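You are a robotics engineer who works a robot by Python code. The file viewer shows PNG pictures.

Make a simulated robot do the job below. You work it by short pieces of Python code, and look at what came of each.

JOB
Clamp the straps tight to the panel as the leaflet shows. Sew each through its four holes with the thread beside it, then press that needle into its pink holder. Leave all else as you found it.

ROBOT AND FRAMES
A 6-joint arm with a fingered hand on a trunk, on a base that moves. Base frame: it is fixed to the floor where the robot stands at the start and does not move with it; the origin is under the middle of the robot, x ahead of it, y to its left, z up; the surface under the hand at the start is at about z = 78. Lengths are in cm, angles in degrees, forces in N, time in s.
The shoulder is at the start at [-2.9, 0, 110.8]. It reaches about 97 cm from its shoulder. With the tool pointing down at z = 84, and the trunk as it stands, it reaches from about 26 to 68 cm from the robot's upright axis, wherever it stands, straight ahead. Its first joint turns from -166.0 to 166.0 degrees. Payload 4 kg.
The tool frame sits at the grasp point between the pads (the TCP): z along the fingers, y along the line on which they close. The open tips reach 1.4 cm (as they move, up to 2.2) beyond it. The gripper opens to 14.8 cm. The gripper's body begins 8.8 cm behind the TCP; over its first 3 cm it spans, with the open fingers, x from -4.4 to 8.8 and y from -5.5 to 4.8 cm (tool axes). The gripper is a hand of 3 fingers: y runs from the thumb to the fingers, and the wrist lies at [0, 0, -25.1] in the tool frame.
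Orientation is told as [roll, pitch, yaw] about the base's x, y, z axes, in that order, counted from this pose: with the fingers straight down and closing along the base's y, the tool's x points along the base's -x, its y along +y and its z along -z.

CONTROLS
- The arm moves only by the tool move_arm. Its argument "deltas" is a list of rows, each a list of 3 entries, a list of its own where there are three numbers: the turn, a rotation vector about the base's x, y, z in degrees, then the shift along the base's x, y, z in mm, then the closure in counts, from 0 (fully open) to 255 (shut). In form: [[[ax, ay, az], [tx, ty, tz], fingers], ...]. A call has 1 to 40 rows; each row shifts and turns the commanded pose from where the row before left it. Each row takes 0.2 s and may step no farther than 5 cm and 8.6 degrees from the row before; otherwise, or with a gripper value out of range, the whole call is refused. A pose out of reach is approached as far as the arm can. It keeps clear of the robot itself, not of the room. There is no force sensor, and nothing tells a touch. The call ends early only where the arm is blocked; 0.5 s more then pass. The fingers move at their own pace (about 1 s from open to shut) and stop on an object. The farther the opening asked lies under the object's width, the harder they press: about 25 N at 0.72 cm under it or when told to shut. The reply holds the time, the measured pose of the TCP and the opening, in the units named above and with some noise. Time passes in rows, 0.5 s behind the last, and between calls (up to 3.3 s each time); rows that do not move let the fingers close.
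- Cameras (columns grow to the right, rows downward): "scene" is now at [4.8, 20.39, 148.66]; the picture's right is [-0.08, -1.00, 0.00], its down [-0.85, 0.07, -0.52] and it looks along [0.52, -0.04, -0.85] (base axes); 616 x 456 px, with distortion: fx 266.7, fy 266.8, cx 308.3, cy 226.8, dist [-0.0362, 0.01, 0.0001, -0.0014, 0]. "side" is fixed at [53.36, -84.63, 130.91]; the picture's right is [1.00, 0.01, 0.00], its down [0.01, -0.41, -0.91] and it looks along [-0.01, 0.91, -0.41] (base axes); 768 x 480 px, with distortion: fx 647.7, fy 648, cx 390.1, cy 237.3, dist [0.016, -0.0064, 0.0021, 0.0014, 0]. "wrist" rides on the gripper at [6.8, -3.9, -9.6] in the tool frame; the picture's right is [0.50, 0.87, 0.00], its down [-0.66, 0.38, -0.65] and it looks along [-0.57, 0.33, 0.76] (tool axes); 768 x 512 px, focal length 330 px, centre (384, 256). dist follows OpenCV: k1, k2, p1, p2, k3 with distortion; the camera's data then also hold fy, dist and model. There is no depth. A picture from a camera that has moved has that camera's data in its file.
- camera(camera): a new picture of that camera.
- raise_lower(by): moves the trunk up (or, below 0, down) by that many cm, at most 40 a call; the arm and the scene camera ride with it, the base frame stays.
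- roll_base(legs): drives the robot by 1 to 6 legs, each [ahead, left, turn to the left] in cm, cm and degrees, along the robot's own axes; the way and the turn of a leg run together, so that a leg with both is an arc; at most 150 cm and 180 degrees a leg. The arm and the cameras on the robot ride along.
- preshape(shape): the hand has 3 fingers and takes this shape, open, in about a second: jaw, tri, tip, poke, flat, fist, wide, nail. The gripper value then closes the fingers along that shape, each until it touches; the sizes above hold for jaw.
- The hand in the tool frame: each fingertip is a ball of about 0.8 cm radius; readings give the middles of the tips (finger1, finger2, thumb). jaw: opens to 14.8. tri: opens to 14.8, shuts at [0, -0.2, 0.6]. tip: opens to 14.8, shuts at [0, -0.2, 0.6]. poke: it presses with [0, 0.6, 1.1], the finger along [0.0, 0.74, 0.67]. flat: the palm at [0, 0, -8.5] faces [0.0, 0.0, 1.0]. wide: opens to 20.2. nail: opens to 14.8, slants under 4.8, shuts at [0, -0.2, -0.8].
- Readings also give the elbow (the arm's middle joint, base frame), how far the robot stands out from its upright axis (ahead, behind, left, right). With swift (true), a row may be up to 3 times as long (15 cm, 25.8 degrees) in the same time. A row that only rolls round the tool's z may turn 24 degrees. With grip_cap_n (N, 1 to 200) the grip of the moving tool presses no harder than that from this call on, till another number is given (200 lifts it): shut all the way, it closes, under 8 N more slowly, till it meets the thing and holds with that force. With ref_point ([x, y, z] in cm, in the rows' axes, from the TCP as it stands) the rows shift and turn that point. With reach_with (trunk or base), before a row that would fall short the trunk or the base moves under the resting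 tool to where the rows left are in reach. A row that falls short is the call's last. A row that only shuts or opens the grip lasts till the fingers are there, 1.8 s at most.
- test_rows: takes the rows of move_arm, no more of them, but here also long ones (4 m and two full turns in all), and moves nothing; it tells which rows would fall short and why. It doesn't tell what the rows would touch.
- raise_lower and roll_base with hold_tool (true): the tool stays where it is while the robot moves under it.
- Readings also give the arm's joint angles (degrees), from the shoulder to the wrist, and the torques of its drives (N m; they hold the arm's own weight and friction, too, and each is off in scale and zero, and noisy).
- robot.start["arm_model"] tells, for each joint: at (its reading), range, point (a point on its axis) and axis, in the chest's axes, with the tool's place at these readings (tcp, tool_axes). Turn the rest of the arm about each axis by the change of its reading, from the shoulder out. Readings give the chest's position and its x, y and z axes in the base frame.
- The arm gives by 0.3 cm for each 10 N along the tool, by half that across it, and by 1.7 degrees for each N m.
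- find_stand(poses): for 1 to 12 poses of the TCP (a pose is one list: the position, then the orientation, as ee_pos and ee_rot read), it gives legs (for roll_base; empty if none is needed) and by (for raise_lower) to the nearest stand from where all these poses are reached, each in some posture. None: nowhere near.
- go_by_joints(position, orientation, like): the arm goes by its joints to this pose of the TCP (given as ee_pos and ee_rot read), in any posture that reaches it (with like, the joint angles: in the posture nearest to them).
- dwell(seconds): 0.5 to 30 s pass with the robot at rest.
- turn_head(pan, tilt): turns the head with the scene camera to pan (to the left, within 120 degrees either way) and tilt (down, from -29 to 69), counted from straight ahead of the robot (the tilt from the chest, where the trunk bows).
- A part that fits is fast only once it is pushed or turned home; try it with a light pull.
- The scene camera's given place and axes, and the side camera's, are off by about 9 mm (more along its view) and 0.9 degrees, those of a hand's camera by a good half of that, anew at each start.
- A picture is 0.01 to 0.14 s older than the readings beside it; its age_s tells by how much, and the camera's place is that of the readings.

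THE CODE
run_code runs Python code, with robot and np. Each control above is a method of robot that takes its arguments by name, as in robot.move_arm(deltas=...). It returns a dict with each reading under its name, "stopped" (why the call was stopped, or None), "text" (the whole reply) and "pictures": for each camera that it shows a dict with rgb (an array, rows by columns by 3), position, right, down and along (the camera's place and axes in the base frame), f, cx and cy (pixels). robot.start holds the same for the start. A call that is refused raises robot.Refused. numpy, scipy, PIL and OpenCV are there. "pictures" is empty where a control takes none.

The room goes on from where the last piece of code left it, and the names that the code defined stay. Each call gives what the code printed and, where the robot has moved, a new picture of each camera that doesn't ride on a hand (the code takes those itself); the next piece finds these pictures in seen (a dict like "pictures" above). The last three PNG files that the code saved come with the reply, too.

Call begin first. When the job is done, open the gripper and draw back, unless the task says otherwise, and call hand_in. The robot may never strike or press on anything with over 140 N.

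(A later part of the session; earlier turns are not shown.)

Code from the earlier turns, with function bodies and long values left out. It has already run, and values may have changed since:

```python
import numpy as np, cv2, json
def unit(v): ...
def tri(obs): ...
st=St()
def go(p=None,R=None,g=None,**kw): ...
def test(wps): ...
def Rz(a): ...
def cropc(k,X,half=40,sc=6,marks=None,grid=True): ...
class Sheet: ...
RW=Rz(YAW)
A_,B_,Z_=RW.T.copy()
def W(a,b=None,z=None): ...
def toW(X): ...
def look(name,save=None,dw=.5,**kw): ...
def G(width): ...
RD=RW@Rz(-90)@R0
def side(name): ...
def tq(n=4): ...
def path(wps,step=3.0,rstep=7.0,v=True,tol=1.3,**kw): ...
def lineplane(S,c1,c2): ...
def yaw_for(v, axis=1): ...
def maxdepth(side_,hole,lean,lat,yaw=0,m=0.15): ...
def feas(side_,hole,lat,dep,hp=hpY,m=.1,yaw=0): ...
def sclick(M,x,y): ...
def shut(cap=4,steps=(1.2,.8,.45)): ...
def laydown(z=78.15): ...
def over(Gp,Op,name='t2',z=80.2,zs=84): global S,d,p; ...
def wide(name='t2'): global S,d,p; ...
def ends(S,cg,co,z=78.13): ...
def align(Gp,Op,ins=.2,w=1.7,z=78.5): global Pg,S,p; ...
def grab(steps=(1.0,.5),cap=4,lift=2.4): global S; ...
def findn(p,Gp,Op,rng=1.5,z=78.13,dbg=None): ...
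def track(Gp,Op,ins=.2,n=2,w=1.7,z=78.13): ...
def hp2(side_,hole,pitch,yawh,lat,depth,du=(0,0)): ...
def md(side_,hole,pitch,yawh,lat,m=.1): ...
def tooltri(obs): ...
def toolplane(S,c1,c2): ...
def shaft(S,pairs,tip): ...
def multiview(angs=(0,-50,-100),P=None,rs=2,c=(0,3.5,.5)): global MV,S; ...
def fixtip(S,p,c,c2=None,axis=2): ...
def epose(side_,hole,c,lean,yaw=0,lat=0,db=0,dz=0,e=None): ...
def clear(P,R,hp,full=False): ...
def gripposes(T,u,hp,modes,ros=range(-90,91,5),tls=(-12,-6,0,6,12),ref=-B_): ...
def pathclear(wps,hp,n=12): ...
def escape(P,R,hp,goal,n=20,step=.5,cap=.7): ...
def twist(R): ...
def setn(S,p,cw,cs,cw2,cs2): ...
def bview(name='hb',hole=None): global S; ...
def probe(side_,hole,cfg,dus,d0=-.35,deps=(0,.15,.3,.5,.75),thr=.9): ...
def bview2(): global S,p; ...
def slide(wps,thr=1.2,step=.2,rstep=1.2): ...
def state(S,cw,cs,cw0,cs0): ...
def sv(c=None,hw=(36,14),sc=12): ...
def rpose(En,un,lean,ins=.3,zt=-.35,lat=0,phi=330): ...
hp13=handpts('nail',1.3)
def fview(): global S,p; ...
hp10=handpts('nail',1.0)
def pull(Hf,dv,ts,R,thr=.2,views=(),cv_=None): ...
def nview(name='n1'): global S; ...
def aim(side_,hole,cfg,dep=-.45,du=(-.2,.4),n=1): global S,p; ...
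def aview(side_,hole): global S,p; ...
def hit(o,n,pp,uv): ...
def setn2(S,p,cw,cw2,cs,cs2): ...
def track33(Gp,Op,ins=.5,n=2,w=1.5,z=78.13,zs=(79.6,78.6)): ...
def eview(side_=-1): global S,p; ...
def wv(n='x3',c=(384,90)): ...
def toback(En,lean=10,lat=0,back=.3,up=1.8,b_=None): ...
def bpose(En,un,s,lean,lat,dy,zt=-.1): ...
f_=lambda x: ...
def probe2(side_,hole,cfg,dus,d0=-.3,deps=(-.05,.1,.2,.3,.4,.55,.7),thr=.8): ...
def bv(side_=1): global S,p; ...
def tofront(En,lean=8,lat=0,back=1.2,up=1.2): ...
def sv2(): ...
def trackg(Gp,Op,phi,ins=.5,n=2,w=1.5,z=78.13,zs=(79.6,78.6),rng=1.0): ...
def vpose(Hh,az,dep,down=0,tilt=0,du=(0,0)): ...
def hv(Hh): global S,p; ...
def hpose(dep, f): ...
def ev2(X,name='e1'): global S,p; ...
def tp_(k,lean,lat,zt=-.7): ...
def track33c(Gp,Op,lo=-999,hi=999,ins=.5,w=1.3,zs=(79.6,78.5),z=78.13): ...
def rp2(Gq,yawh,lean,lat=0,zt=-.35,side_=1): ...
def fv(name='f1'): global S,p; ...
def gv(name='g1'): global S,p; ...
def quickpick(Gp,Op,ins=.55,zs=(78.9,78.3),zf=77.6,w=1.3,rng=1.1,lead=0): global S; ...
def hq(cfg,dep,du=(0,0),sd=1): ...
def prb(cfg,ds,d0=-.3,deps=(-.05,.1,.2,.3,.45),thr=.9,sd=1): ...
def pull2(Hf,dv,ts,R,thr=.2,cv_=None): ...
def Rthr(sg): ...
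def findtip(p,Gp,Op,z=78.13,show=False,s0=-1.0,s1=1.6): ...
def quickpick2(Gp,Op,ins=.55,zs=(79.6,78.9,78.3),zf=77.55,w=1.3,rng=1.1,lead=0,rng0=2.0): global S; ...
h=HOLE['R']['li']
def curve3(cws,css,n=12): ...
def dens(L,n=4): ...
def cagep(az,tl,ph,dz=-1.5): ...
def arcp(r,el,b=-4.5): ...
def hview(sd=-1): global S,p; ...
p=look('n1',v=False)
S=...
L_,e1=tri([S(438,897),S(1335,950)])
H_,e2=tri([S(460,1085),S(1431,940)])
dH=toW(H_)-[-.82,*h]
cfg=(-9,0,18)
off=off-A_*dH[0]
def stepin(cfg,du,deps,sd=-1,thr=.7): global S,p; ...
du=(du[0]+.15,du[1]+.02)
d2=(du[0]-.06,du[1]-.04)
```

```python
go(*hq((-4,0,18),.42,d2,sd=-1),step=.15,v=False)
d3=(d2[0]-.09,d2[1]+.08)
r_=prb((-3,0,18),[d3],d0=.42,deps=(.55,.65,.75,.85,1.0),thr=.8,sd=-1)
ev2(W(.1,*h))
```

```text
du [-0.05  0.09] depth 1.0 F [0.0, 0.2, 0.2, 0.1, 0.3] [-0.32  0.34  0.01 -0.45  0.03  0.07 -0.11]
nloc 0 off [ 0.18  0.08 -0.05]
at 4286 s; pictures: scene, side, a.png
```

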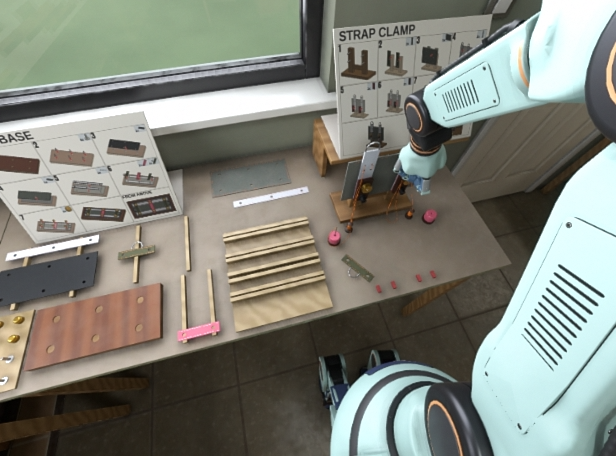

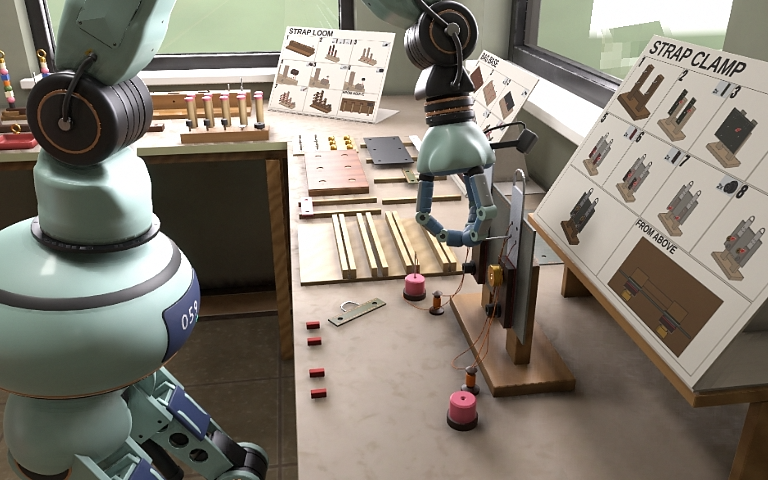

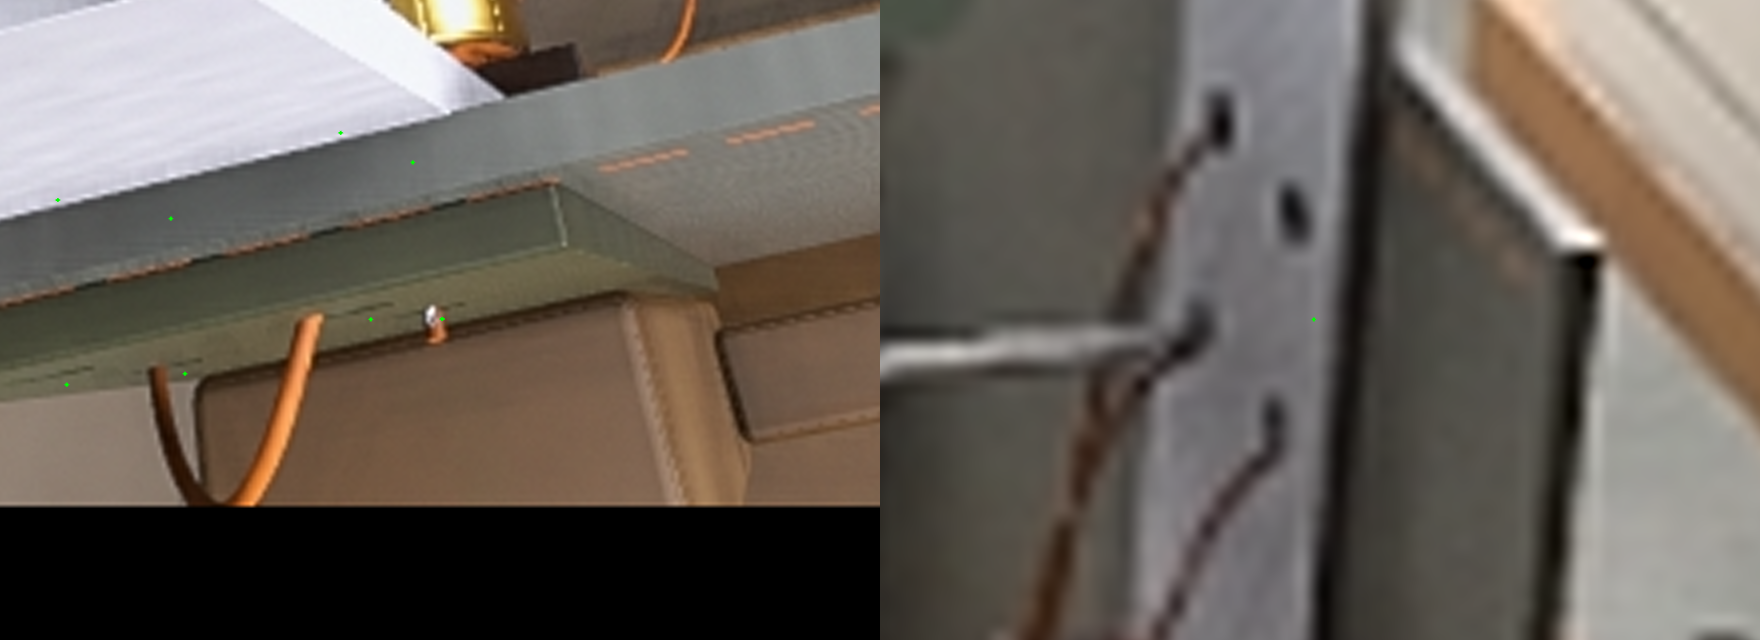

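```python
ok=slide([hq((-2,0,18),1.4,d3,sd=-1),hq((-1,0,16),1.9,d3,sd=-1)],thr=1.2,step=.1)
pin=st.ng+unit(st.nt-st.ng)*.6;q_=toW(st.p+st.R@pin);print(pin,q_,q_[1]-h[0],q_[2]-h[1])
for c in (2.2,1.9,1.7):
  for ln in (19,23,27,31):
    for yw in (-114,-120):
        c_=clear(*epose(-1,h,c,ln,yw,0,-.1,.1,pin),hp10,True);print(c,ln,yw,c_[0],c_[1],c_[2][:4])
```

```text
F6 [0.4, 0.2, 0.1, 0.3, 0.0, 0.2]
[ 0.31 -0.1  -0.29] [-5.63 -5.22 97.48] -0.1406713308260521 0.06312904996987356
2.2 19 -114 0.14 [ 2.94  1.7  -1.32  0.8 ] [-0.83 -0.5  -7.87 -4.07]
2.2 19 -120 0.43 [ 2.94  1.7  -1.32  0.8 ] [-0.83 -0.5  -7.87 -4.07]
2.2 23 -114 0.25 [ 2.94  1.7  -1.32  0.8 ] [-0.83 -0.5  -7.87 -4.07]
2.2 23 -120 0.53 [ 2.94  1.7  -1.32  0.8 ] [-0.83 -0.5  -7.87 -4.07]
2.2 27 -114 0.36 [ 2.94  1.7  -1.32  0.8 ] [-0.83 -0.5  -7.87 -4.07]
2.2 27 -120 0.64 [ 2.94  1.7  -1.32  0.8 ] [-0.83 -0.5  -7.87 -4.07]
2.2 31 -114 0.48 [ 2.94  1.7  -1.32  0.8 ] [-0.83 -0.5  -7.87 -4.07]
2.2 31 -120 0.75 [ 2.94  1.7  -1.32  0.8 ] [-0.83 -0.5  -7.87 -4.07]
1.9 19 -114 -0.16 [ 2.94  1.7  -1.32  0.8 ] [-0.83 -0.5  -7.87 -4.07]
1.9 19 -120 0.14 [ 2.94  1.7  -1.32  0.8 ] [-0.83 -0.5  -7.87 -4.07]
1.9 23 -114 -0.05 [ 2.94  1.7  -1.32  0.8 ] [-0.83 -0.5  -7.87 -4.07]
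1.9 23 -120 0.24 [ 2.94  1.7  -1.32  0.8 ] [-0.83 -0.5  -7.87 -4.07]
1.9 27 -114 0.06 [ 2.94  1.7  -1.32  0.8 ] [-0.83 -0.5  -7.87 -4.07]
1.9 27 -120 0.34 [ 2.94  1.7  -1.32  0.8 ] [-0.83 -0.5  -7.87 -4.07]
1.9 31 -114 0.18 [ 2.94  1.7  -1.32  0.8 ] [-0.83 -0.5  -7.87 -4.07]
1.9 31 -120 0.45 [ 2.94  1.7  -1.32  0.8 ] [-0.83 -0.5  -7.87 -4.07]
1.7 19 -114 -0.36 [ 2.94  1.7  -1.32  0.8 ] [-0.83 -0.5  -7.87 -4.07]
1.7 19 -120 -0.06 [ 2.94  1.7  -1.32  0.8 ] [-0.83 -0.5  -7.87 -4.07]
1.7 23 -114 -0.25 [ 2.94  1.7  -1.32  0.8 ] [-0.83 -0.5  -7.87 -4.07]
1.7 23 -120 0.04 [ 2.94  1.7  -1.32  0.8 ] [-0.83 -0.5  -7.87 -4.07]
1.7 27 -114 -0.14 [ 2.94  1.7  -1.32  0.8 ] [-0.83 -0.5  -7.87 -4.07]
1.7 27 -120 0.14 [ 2.94  1.7  -1.32  0.8 ] [-0.83 -0.5  -7.87 -4.07]
1.7 31 -114 -0.02 [ 2.94  1.7  -1.32  0.8 ] [-0.83 -0.5  -7.87 -4.07]
1.7 31 -120 0.25 [ 2.94  1.7  -1.32  0.8 ] [-0.83 -0.5  -7.87 -4.07]
at 4290 s; pictures: scene, side
```

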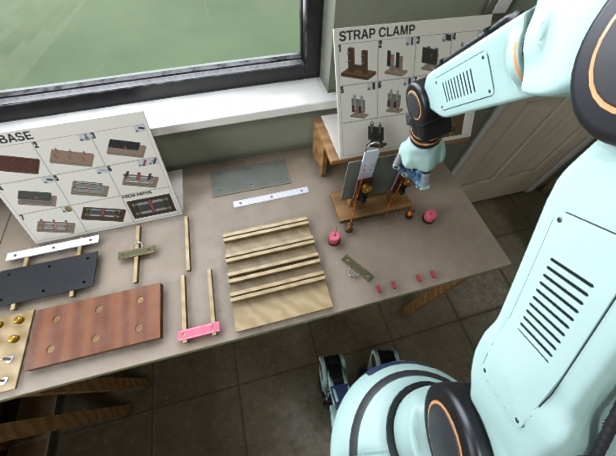

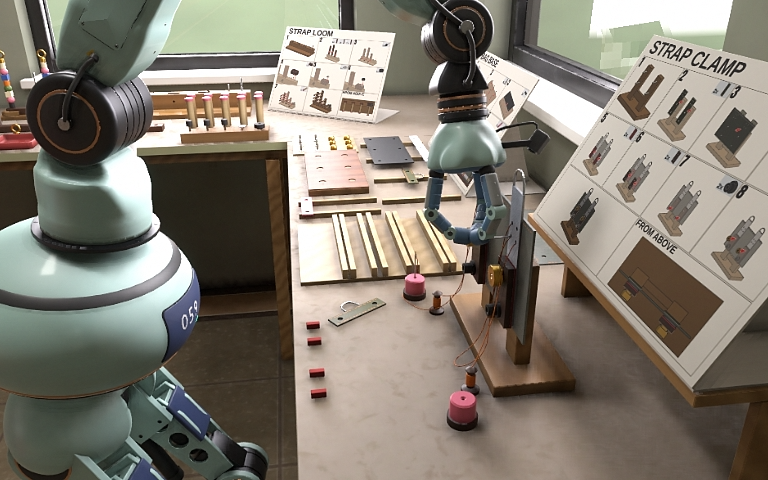

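```python
db=-.13
wp=[epose(-1,h,c,ln,yw,lat,db,dz,pin) for c,ln,lat,yw,dz in [(4.3,3,12,-114,.08),(3.5,9,5,-116,.12),(3,13,0,-118,.16),(2.5,17,0,-120,.2),(2.2,21,0,-120,.22)]]
print(pathclear(wp,hp10),test(wp))
ok=slide(wp,thr=2.8)
ev2(W(3.4,*h))
```

```text
[np.float64(0.71), np.float64(0.71), np.float64(0.86), np.float64(0.68), np.float64(0.49)] every row is in reach
fingertips at the last pose, as now bent (base frame): [[65.6, -10.7, 98.1], [64.4, -10.2, 97.8], [65.3, -9.5, 98.1]]
F6 [-0.2, 0.4, 0.5, 0.1, -0.2, -0.1, -0.1, -0.6, -0.5, -0.8, -0.7, -1.6, -1.8, -0.9, -2.0, -1.8, -1.4, -2.4]
nloc 0 off [ 0.09  0.08 -0.07]
at 4306 s; pictures: scene, side, a.png
```

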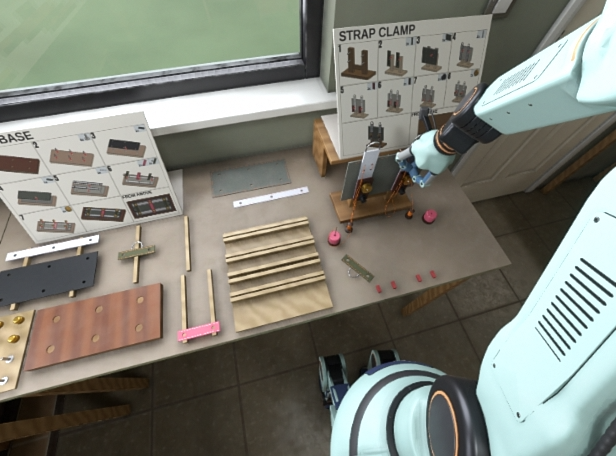

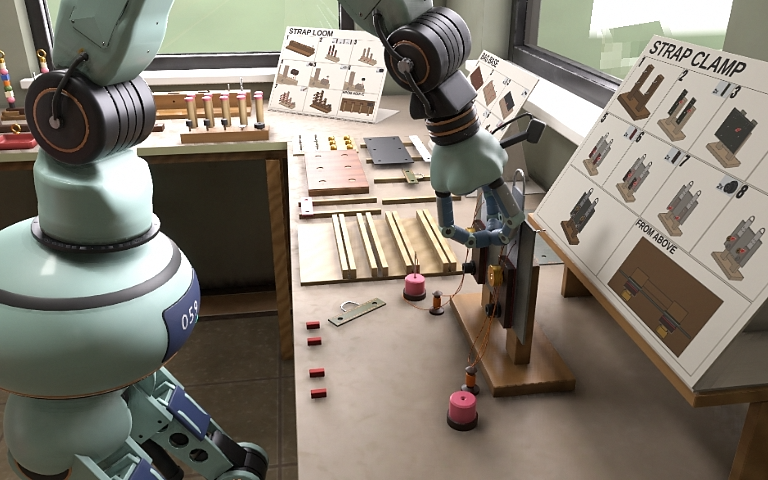

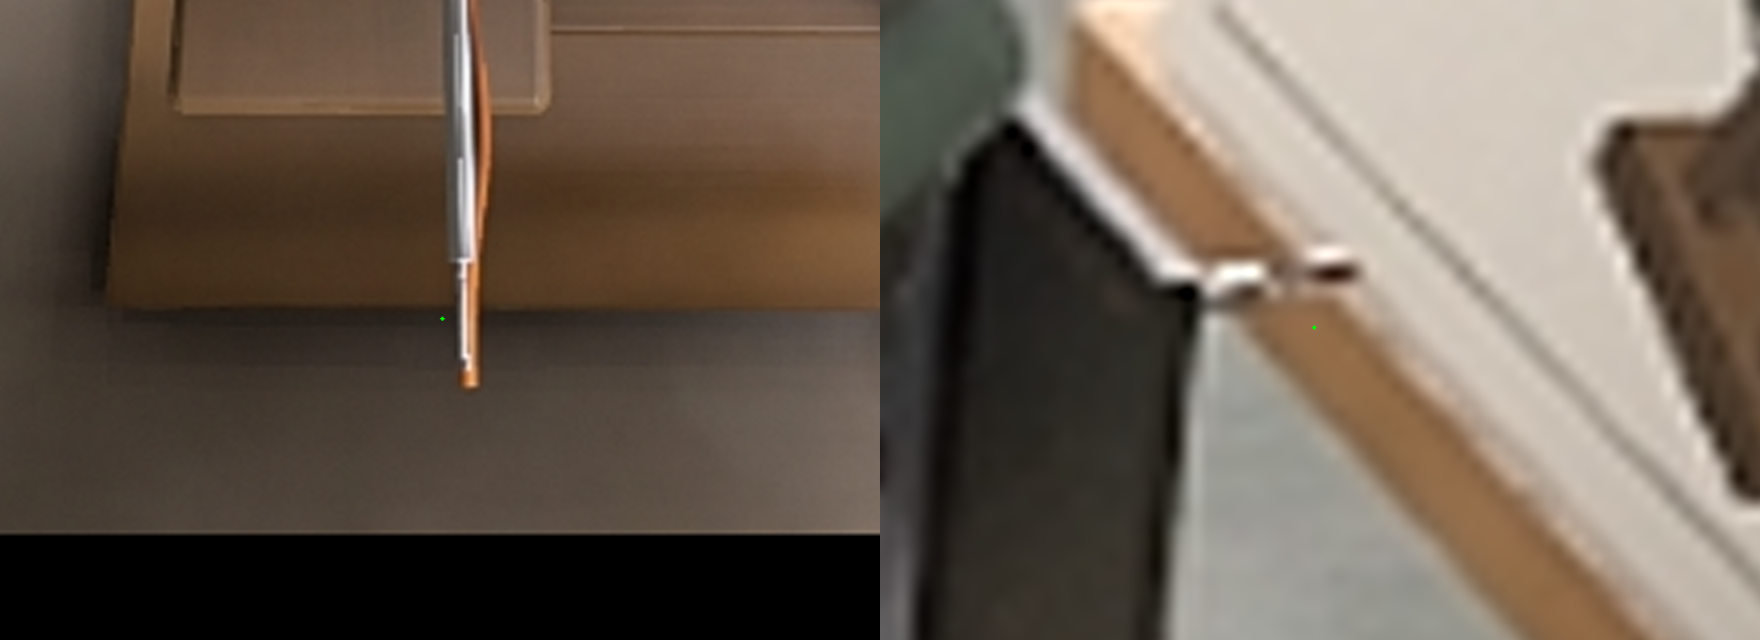

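```python
E_=tri([S(469,382),S(1360,266)]);print(toW(E_[0]),E_[1])
ok=slide([epose(-1,h,2.12,21.5,-120,0,db,.32,pin)],thr=2.5,step=.1)
go(g=G(.5),v=False);go(st.p-A_*.1,g=G(1.1),v=False);pa=look('e0',v=False,dw=0);da=side('s0')
go(st.p-A_*1.0,step=.5,v=False);st.g=G(1.3)
En=W(3.85,-5.15,97.0);un=unit(W(-.36,-5.13,97.42)-En);b_=-5.2
Pq,Rq=bpose(En,un,.9,11,20,0,zt=-.45)
wp=[(st.p-A_*1.5+Z_*1.0,st.R),(W(-7.5,b_,104),Rz(-120)@RD),(W(-4,b_,109.5),Rz(-120)@RD),(W(-1,b_,110),Rz(-60)@RD),(W(3,b_,110),Rz(0)@RD),(W(6,b_,109),Rz(60)@RD),(Pq+A_*.8-Rq[:,2]*6,Rq),(Pq+A_*.2-Rq[:,2]*1.8,Rq)]
pc=pathclear(wp,hp13);print(pc)
path(wp,step=3.5,rstep=8.5,v=False,tol=2)
p=look('g1',v=False,dw=0);d=side('s');mk=[En,En+un*.9,En+un*2,En+un*7.15]
S=Sheet([cropc(pa,W(3,*h),(110,80),4),cropc(da,W(1,*h),(44,32),10),cropc(p,(384,160),(176,128),2.5,marks=mk),cropc(d,W(1,*h),(44,32),10,marks=mk)],'a.png',2);print(p['nloc'],(p['TP']-p['cp'])@RW)
```

```text
[ 3.77 -4.88 97.83] [array([ 0.4, -1.6]), array([-0.3,  0. ])]
F6 [-0.4]
[np.float64(1.46), np.float64(2.76), np.float64(2.83), np.float64(2.93), np.float64(3.18), np.float64(3.44), np.float64(1.28), np.float64(0.62)]
5 [-0.    0.02 -0.1 ]
at 4319 s; pictures: scene, side, a.png
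```

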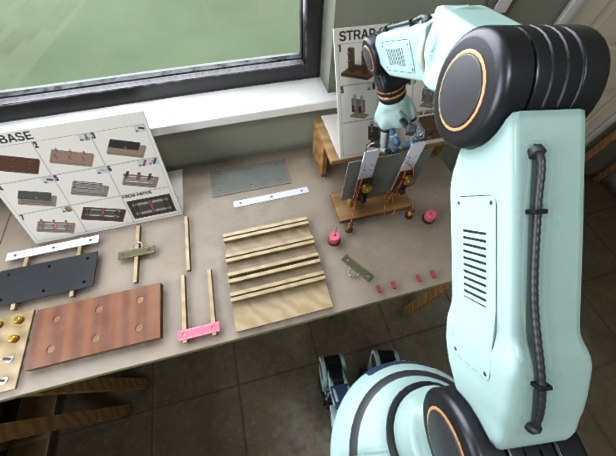

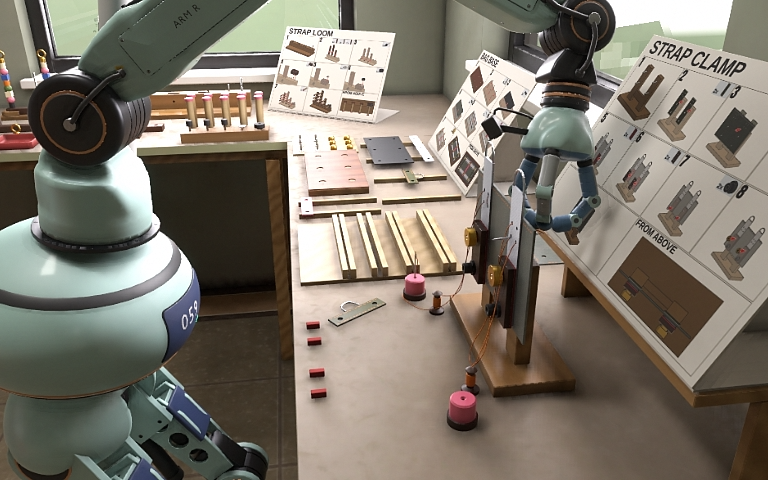

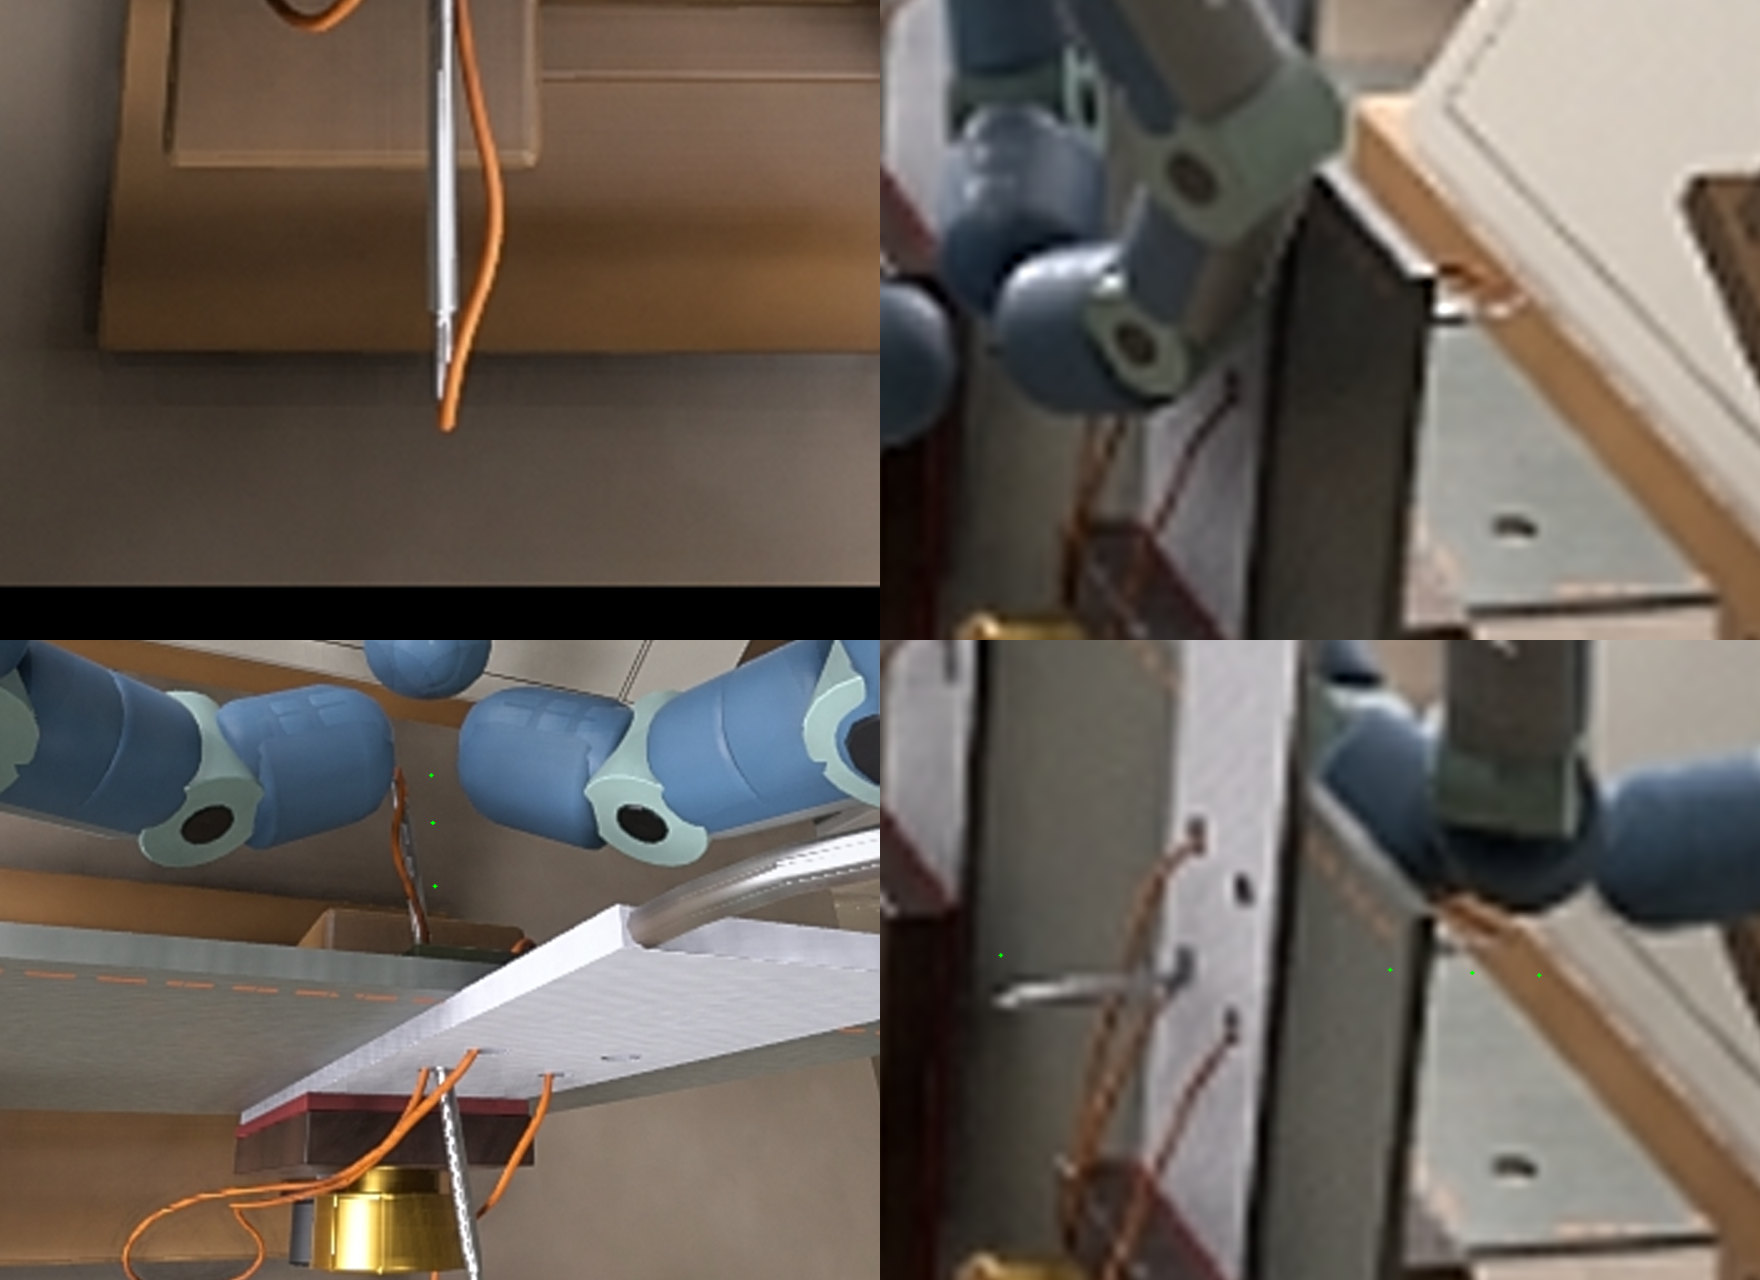

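```python
o1,n1=lineplane(S,(403,790),(472,1275));o2,n2=lineplane(S,(1000,1000),(1450,949));dd=unit(np.cross(n1,n2));dd*=-np.sign(dd@A_)
En=hit(o2,n2,*S(400,772));un=dd;print(toW(En),dd@RW,toW(hit(o1,n1,*S(995,1000))))
off=p['TP']-p['cp'];Pq,Rq=bpose(En,un,.95,11,20,3,zt=-.45);c_=clear(Pq,Rq,hp13,True);print(c_)
if c_[0]>-.1:
    go(Pq-off-Rq[:,2]*1.3,Rq,step=.6,rstep=3,v=False);p1=look('g1',v=False,dw=0)
    go(Pq-off,Rq,G(1.1),step=.45,v=False);p2=look('g2',v=False,dw=0)
    shut(5,(.5,));p3=look('g3',v=False,dw=0);d=side('s');mk=[En,En+un*.95,En+un*7.15]
    S=Sheet([cropc(x,(384,170),(146.67,106.67),3,marks=mk) for x in (p1,p2,p3)]+[cropc(d,W(1,*h),(44,32),10,marks=mk)],'a.png',2)
```

```text
[ 3.71 -4.55 97.2 ] [-0.99 -0.15  0.02] [-3.46 -5.63 97.33]
(np.float64(0.2), array([ 4.82,  2.78, -4.02,  0.92]), array([ -0.52,  -0.2 , -11.5 ,  11.5 ,  84.  , 101.  ]), np.float64(0.47), array([-4.82,  2.78, -4.02,  0.92]))
0.0 [[0.58, 0.44, -0.34], [-0.59, 0.4, -0.35], [-0.01, -0.64, -0.54]]
at 4328 s; pictures: scene, side, a.png
```

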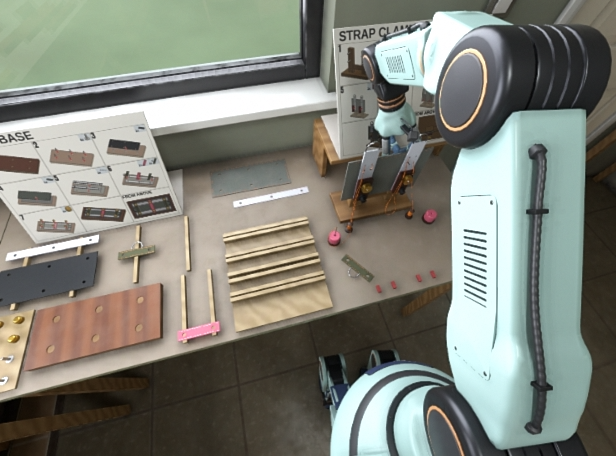

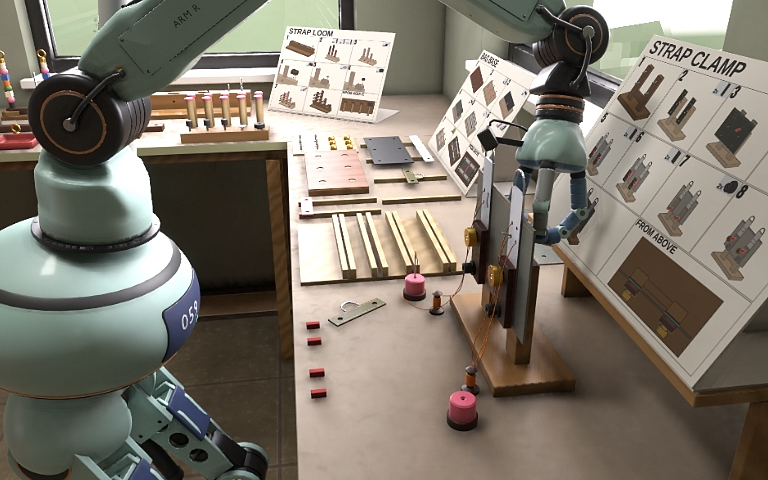

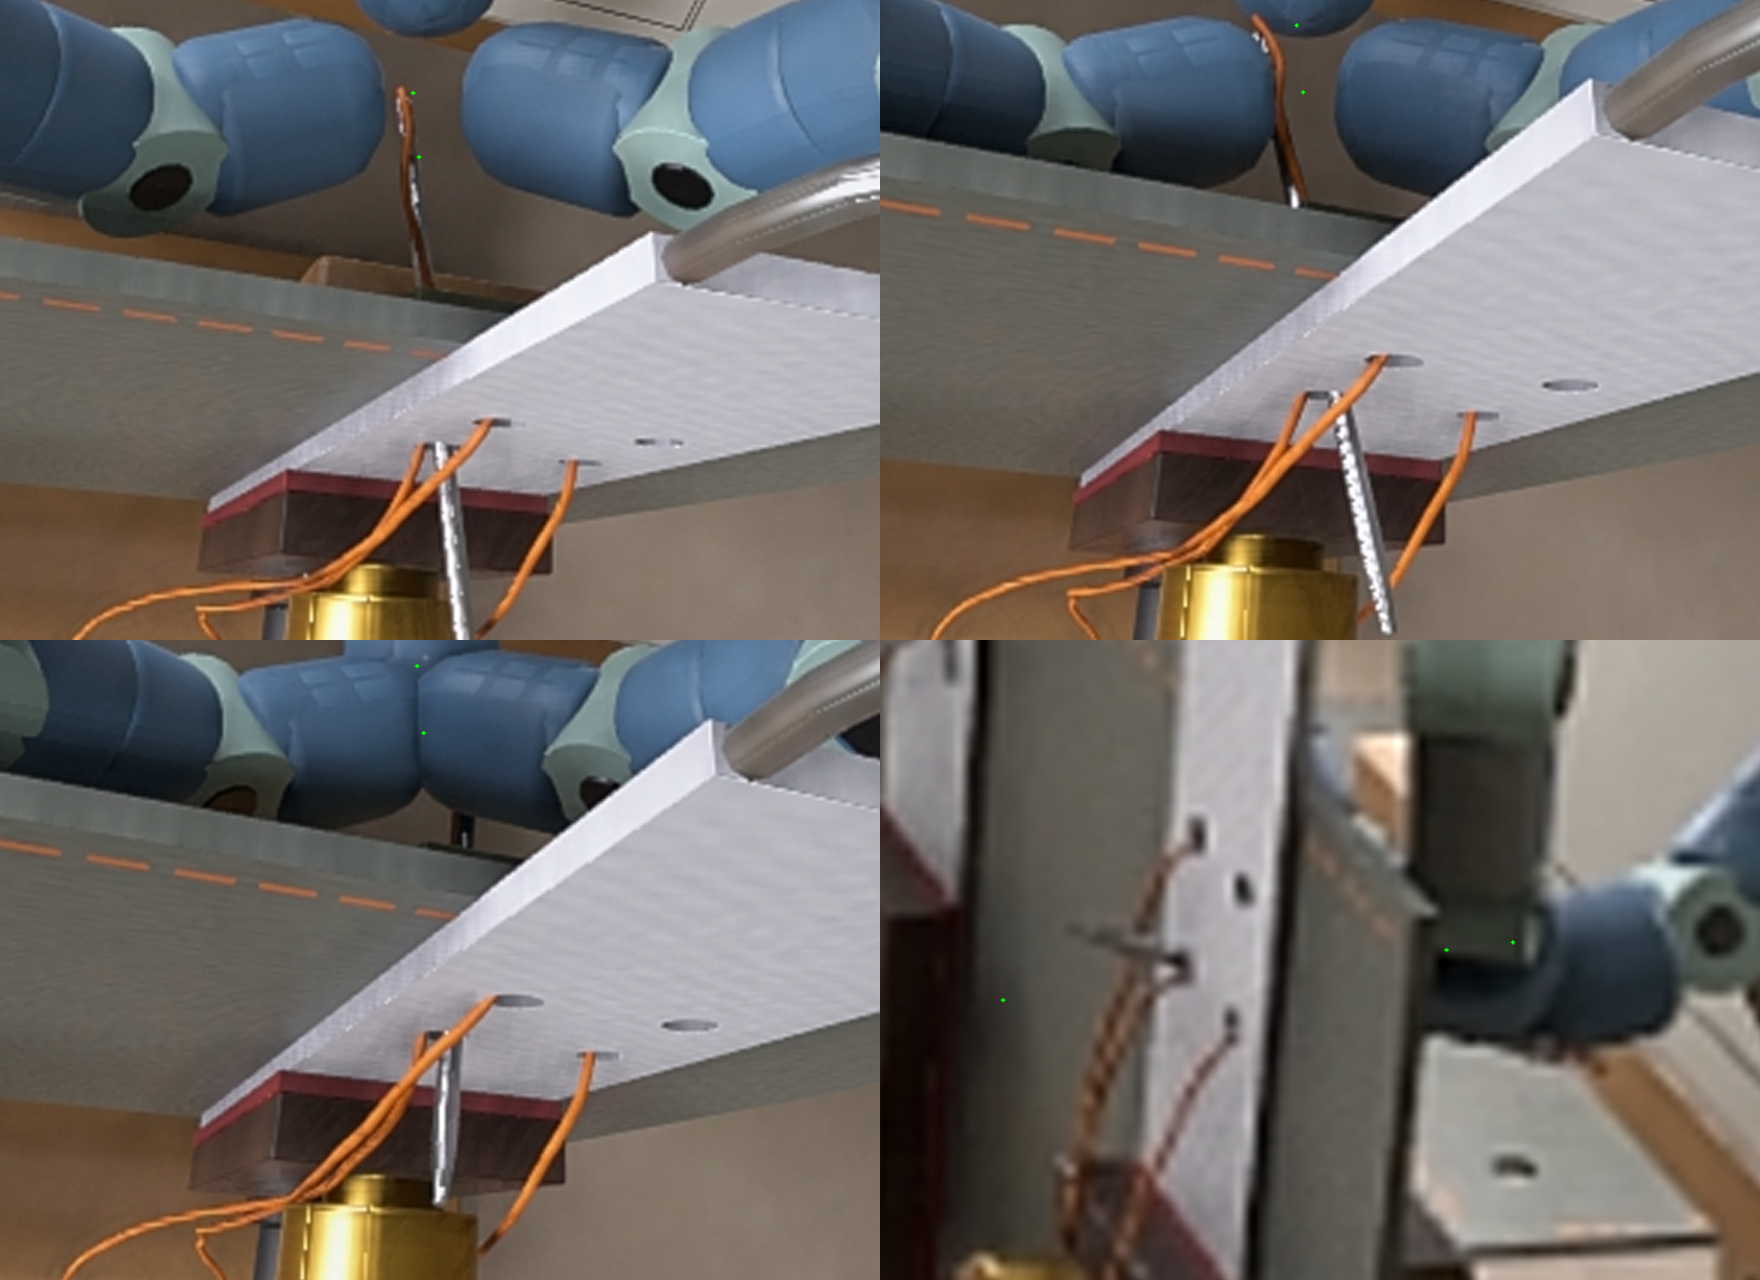

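```python
go(g=G(1.3),v=False)
En=W(4.8,-5.3,95.8);un=unit(W(-.36,-5.13,97.42)-En)
Pq,Rq=bpose(En,un,.95,-2,28,0,zt=-.45)
wp=[(st.p-st.R[:,2]*1.2,st.R),(Pq-Rq[:,2]*2.2,Rq)];pc=pathclear(wp,hp13);print(pc,clear(Pq,Rq,hp13,True))
path(wp if min(pc)>0 else wp[:1],step=.8,rstep=5,v=False)
p=look('g1',v=False,dw=0);d=side('s');mk=[En,En+un*.95,En+un*7.15]
S=Sheet([cropc(p,(384,160),(176,128),2.5,marks=mk),cropc(d,W(2,*h),(44,32),10,marks=mk)],'a.png',2);print(p['nloc'],(p['TP']-p['cp'])@RW)
```

```text
[np.float64(0.2), np.float64(0.43)] (np.float64(0.72), array([ 4.82,  2.78, -4.02,  0.92]), array([ -0.52,  -0.2 , -11.5 ,  11.5 ,  84.  , 101.  ]), np.float64(0.14), array([-4.82,  2.78, -4.02,  0.92]))
8 [ 0.1  -0.04 -0.06]
at 4334 s; pictures: scene, side, a.png
```

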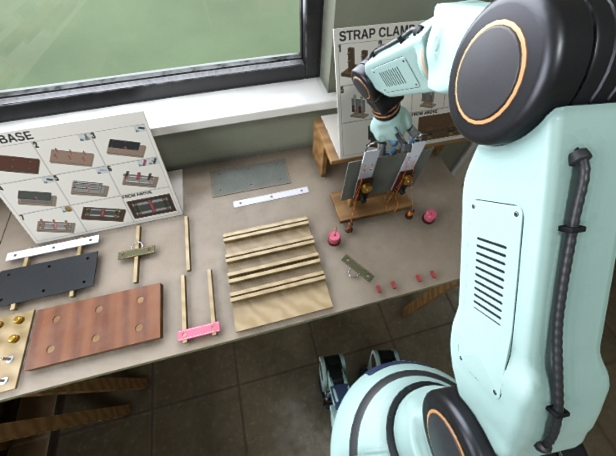

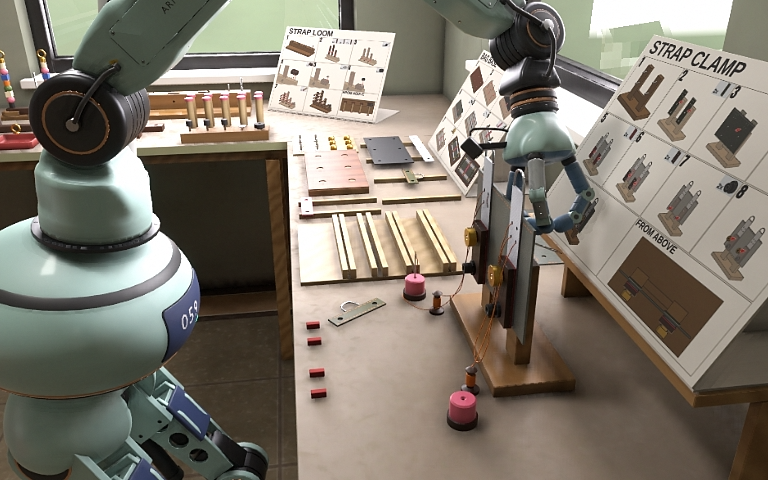

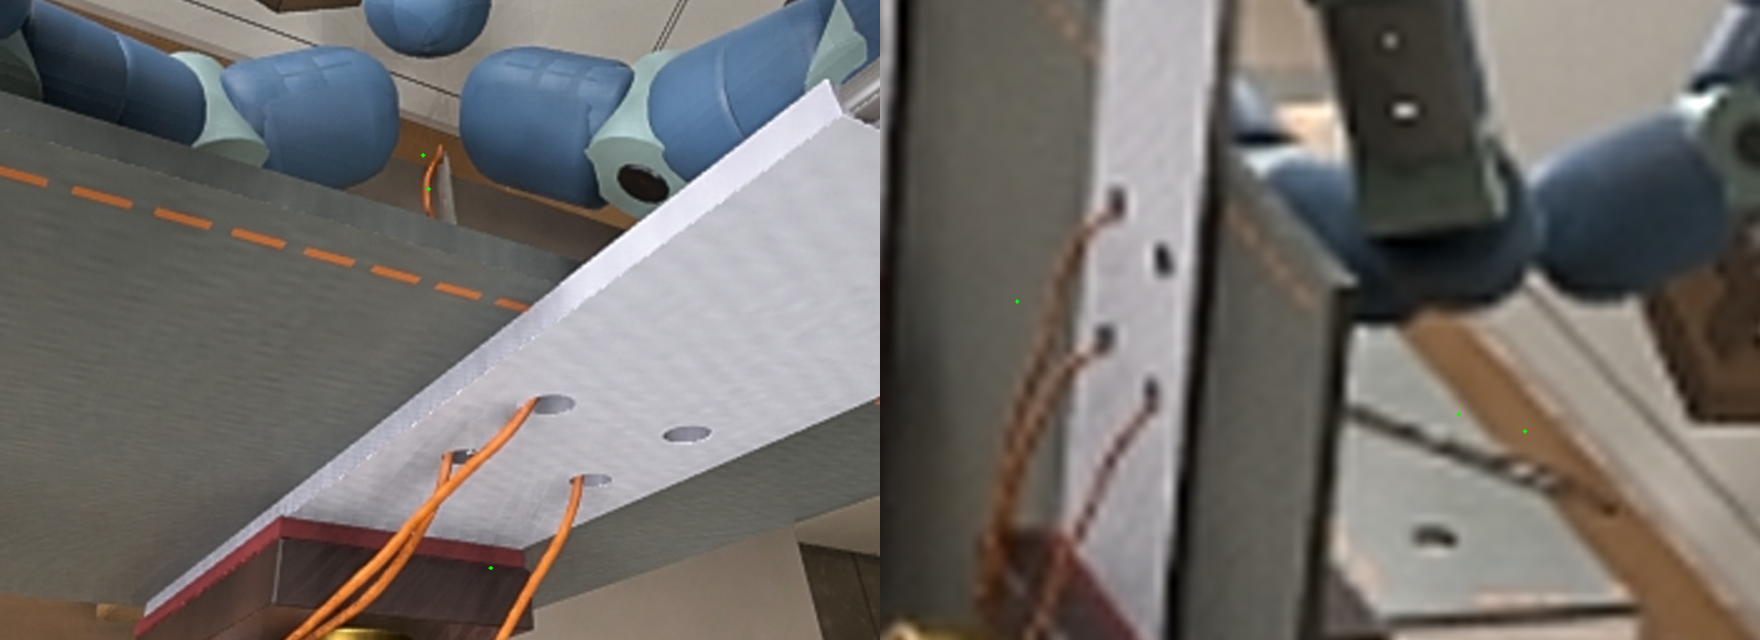

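```python
p=look('g1',v=False,dw=0);d=side('s')
S=Sheet([cropc(p,(384,160),(176,128),2.5),cropc(d,W(2,-5,93),(55,40),8)],'a.png',2)
```

```text
at 4334 s; pictures: a.png
```

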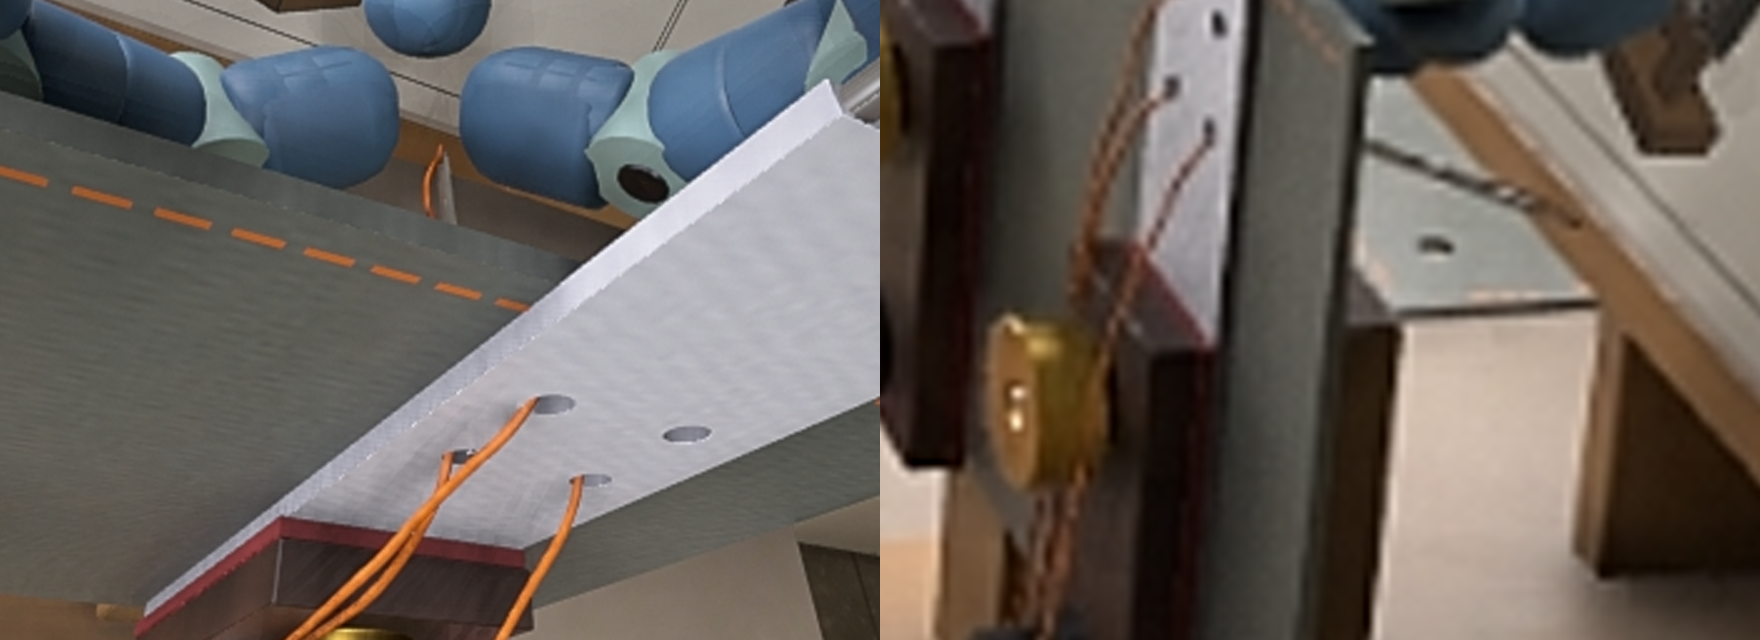

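```python
o1,n1=lineplane(S,(442,155),(449,218));o2,n2=lineplane(S,(1372,146),(1575,219));dd=unit(np.cross(n1,n2));dd*=-np.sign(dd@A_)
En=hit(o2,n2,*S(441,147));print(toW(En),dd@RW,toW(En+dd*6.4),toW(hit(o1,n1,*S(1583,222))))
un=unit(W(-.3,-5.15,97.40)-En);print(un@RW)
out=[]
for s_ in (1.0,1.4,1.8,2.2):
  for lean in (-18,-12,-6,0):
    for lat in (22,30,38):
        P_,R_=bpose(En,un,s_,lean,lat,0,zt=-.45);c_=clear(P_,R_,hp13,True);out.append((min(c_[0],c_[3]),s_,lean,lat,c_[0],c_[3],c_[1],c_[2][:6]))
for s_ in (1.0,1.4,1.8,2.2):
    for x in sorted([o for o in out if o[1]==s_],key=lambda o:-o[0])[:4]: print(*x)
```

```text
[ 5.79 -6.08 95.04] [-0.93  0.13  0.36] [-0.13 -5.24 97.32] [ 5.83 -6.09 95.02]
[-0.92  0.14  0.36]
-0.1 1.0 -12 30 -0.1 -0.02 [  3.6   0.  -10.    1.3] [ -0.52  -0.2  -11.5   11.5   84.   101.  ]
-0.54 1.0 -6 22 0.36 -0.54 [  1.8   -3.12 -10.     1.3 ] [ -0.85  -0.45  -4.62  -4.22 104.   105.35]
-0.58 1.0 -12 22 -0.58 0.1 [  1.8   -3.12 -10.     1.3 ] [ -0.85  -0.45  -4.62  -4.22 104.   105.35]
-0.65 1.0 -18 30 -0.65 0.38 [  3.6   0.  -10.    1.3] [ -0.52  -0.2  -11.5   11.5   84.   101.  ]
-0.15 1.4 -6 22 -0.0 -0.15 [  1.8   -3.12 -10.     1.3 ] [ -0.85  -0.45  -4.62  -4.22 104.   105.35]
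-0.2 1.4 -12 30 -0.2 0.37 [  1.8   -3.12 -10.     1.3 ] [ -0.83  -0.5   -7.87  -4.07  85.   104.  ]
-0.27 1.4 -6 30 0.52 -0.27 [ 2.76  1.6  -1.24  0.8 ] [ 0.1   2.3  -8.   -4.   79.   94.45]
-0.43 1.4 -6 38 -0.05 -0.43 [  3.6   0.  -10.    1.3] [ -0.52  -0.2  -11.5   11.5   84.   101.  ]
0.12 1.8 -6 30 0.33 0.12 [ 2.46  1.42 -1.17  0.8 ] [ 0.1   2.3  -8.   -4.   79.   94.45]
-0.2 1.8 -12 30 -0.2 0.76 [  1.8   -3.12 -10.     1.3 ] [ -0.83  -0.5   -7.87  -4.07  85.   104.  ]
-0.23 1.8 -6 38 -0.23 -0.04 [  3.6   0.  -10.    1.3] [ -0.52  -0.2  -11.5   11.5   84.   101.  ]
-0.36 1.8 -6 22 -0.36 0.24 [  1.8   -3.12 -10.     1.3 ] [ -0.85  -0.45  -4.62  -4.22 104.   105.35]
0.24 2.2 -6 30 0.24 0.51 [ 2.46  1.42 -1.17  0.8 ] [ 0.1   2.3  -8.   -4.   79.   94.45]
0.01 2.2 0 22 0.28 0.01 [  1.8   -3.12 -10.     1.3 ] [ -0.85  -0.45  -4.62  -4.22 104.   105.35]
-0.1 2.2 0 30 0.36 -0.1 [ 2.15  1.24 -1.09  0.8 ] [ 0.1   2.3  -8.   -4.   79.   94.45]
-0.24 2.2 0 38 0.09 -0.24 [ 2.46  1.42 -1.17  0.8 ] [ 0.1   2.3  -8.   -4.   79.   94.45]
at 4334 s; pictures: none, as the robot has not moved
```

```python
off=p['TP']-p['cp']
for dy in (-8,-4,0,4):
    P_,R_=bpose(En,un,2.1,-5,28,dy,zt=-.48);u_=R_.T@un;c_=clear(P_,R_,hp13,True);print(dy,'dir %.1f pitch %.1f'%(np.degrees(np.arctan2(u_[1],u_[0])),np.degrees(np.arcsin(-u_[2]))),c_[0],c_[1],c_[3])
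Pq,Rq=bpose(En,un,2.1,-5,28,0,zt=-.48)
wp=[(Pq-Rq[:,2]*2.2,Rq),(Pq-Rq[:,2]*1.2,Rq),(Pq,Rq)];print(pathclear(wp,hp13))
```

```text
-8 dir -40.9 pitch 27.5 -0.33 [ 0.   -5.57 -4.02  0.92] 0.57
-4 dir -36.9 pitch 27.5 0.0 [ 0.   -5.57 -4.02  0.92] 0.43
0 dir -32.9 pitch 27.5 0.14 [  1.8   -3.12 -10.     1.3 ] 0.33
4 dir -28.9 pitch 27.5 0.1 [  1.8   -3.12 -10.     1.3 ] 0.24
[np.float64(0.3), np.float64(0.3), np.float64(0.14)]
at 4334 s; pictures: none, as the robot has not moved
```

```python
Pq,Rq=bpose(En,un,2.1,-5,29.5,0,zt=-.48);print(clear(Pq,Rq,hp13,True))
t0=tq(2)
go(Pq-off-Rq[:,2]*2.3,Rq,step=.5,rstep=2,v=False);go(Pq-off-Rq[:,2]*1.2,Rq,step=.4,v=False);print(np.round(tq(2)-t0,2))
p=look('g1',v=False,dw=0);d=side('s');mk=[En,En+un*1,En+un*2.1,En+un*3]
S=Sheet([cropc(p,(384,200),(110,80),4,marks=mk),cropc(d,W(3,-5,96),(44,32),10,marks=mk)],'a.png',2);print(p['nloc'],(p['TP']-p['cp'])@RW,p['TR'].T@(En+un*2.1-p['TP']))
```

```text
(np.float64(0.26), array([ 2.46,  1.42, -1.17,  0.8 ]), array([ 0.1 ,  2.3 , -8.  , -4.  , 79.  , 94.45]), np.float64(0.3), array([-4.82,  2.78, -4.02,  0.92]))
[ 0.18  0.19  0.01  0.16  0.03 -0.04  0.  ]
12 [ 0.01  0.   -0.06] [ 0.29 -0.21  0.76]
at 4338 s; pictures: scene, side, a.png
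```

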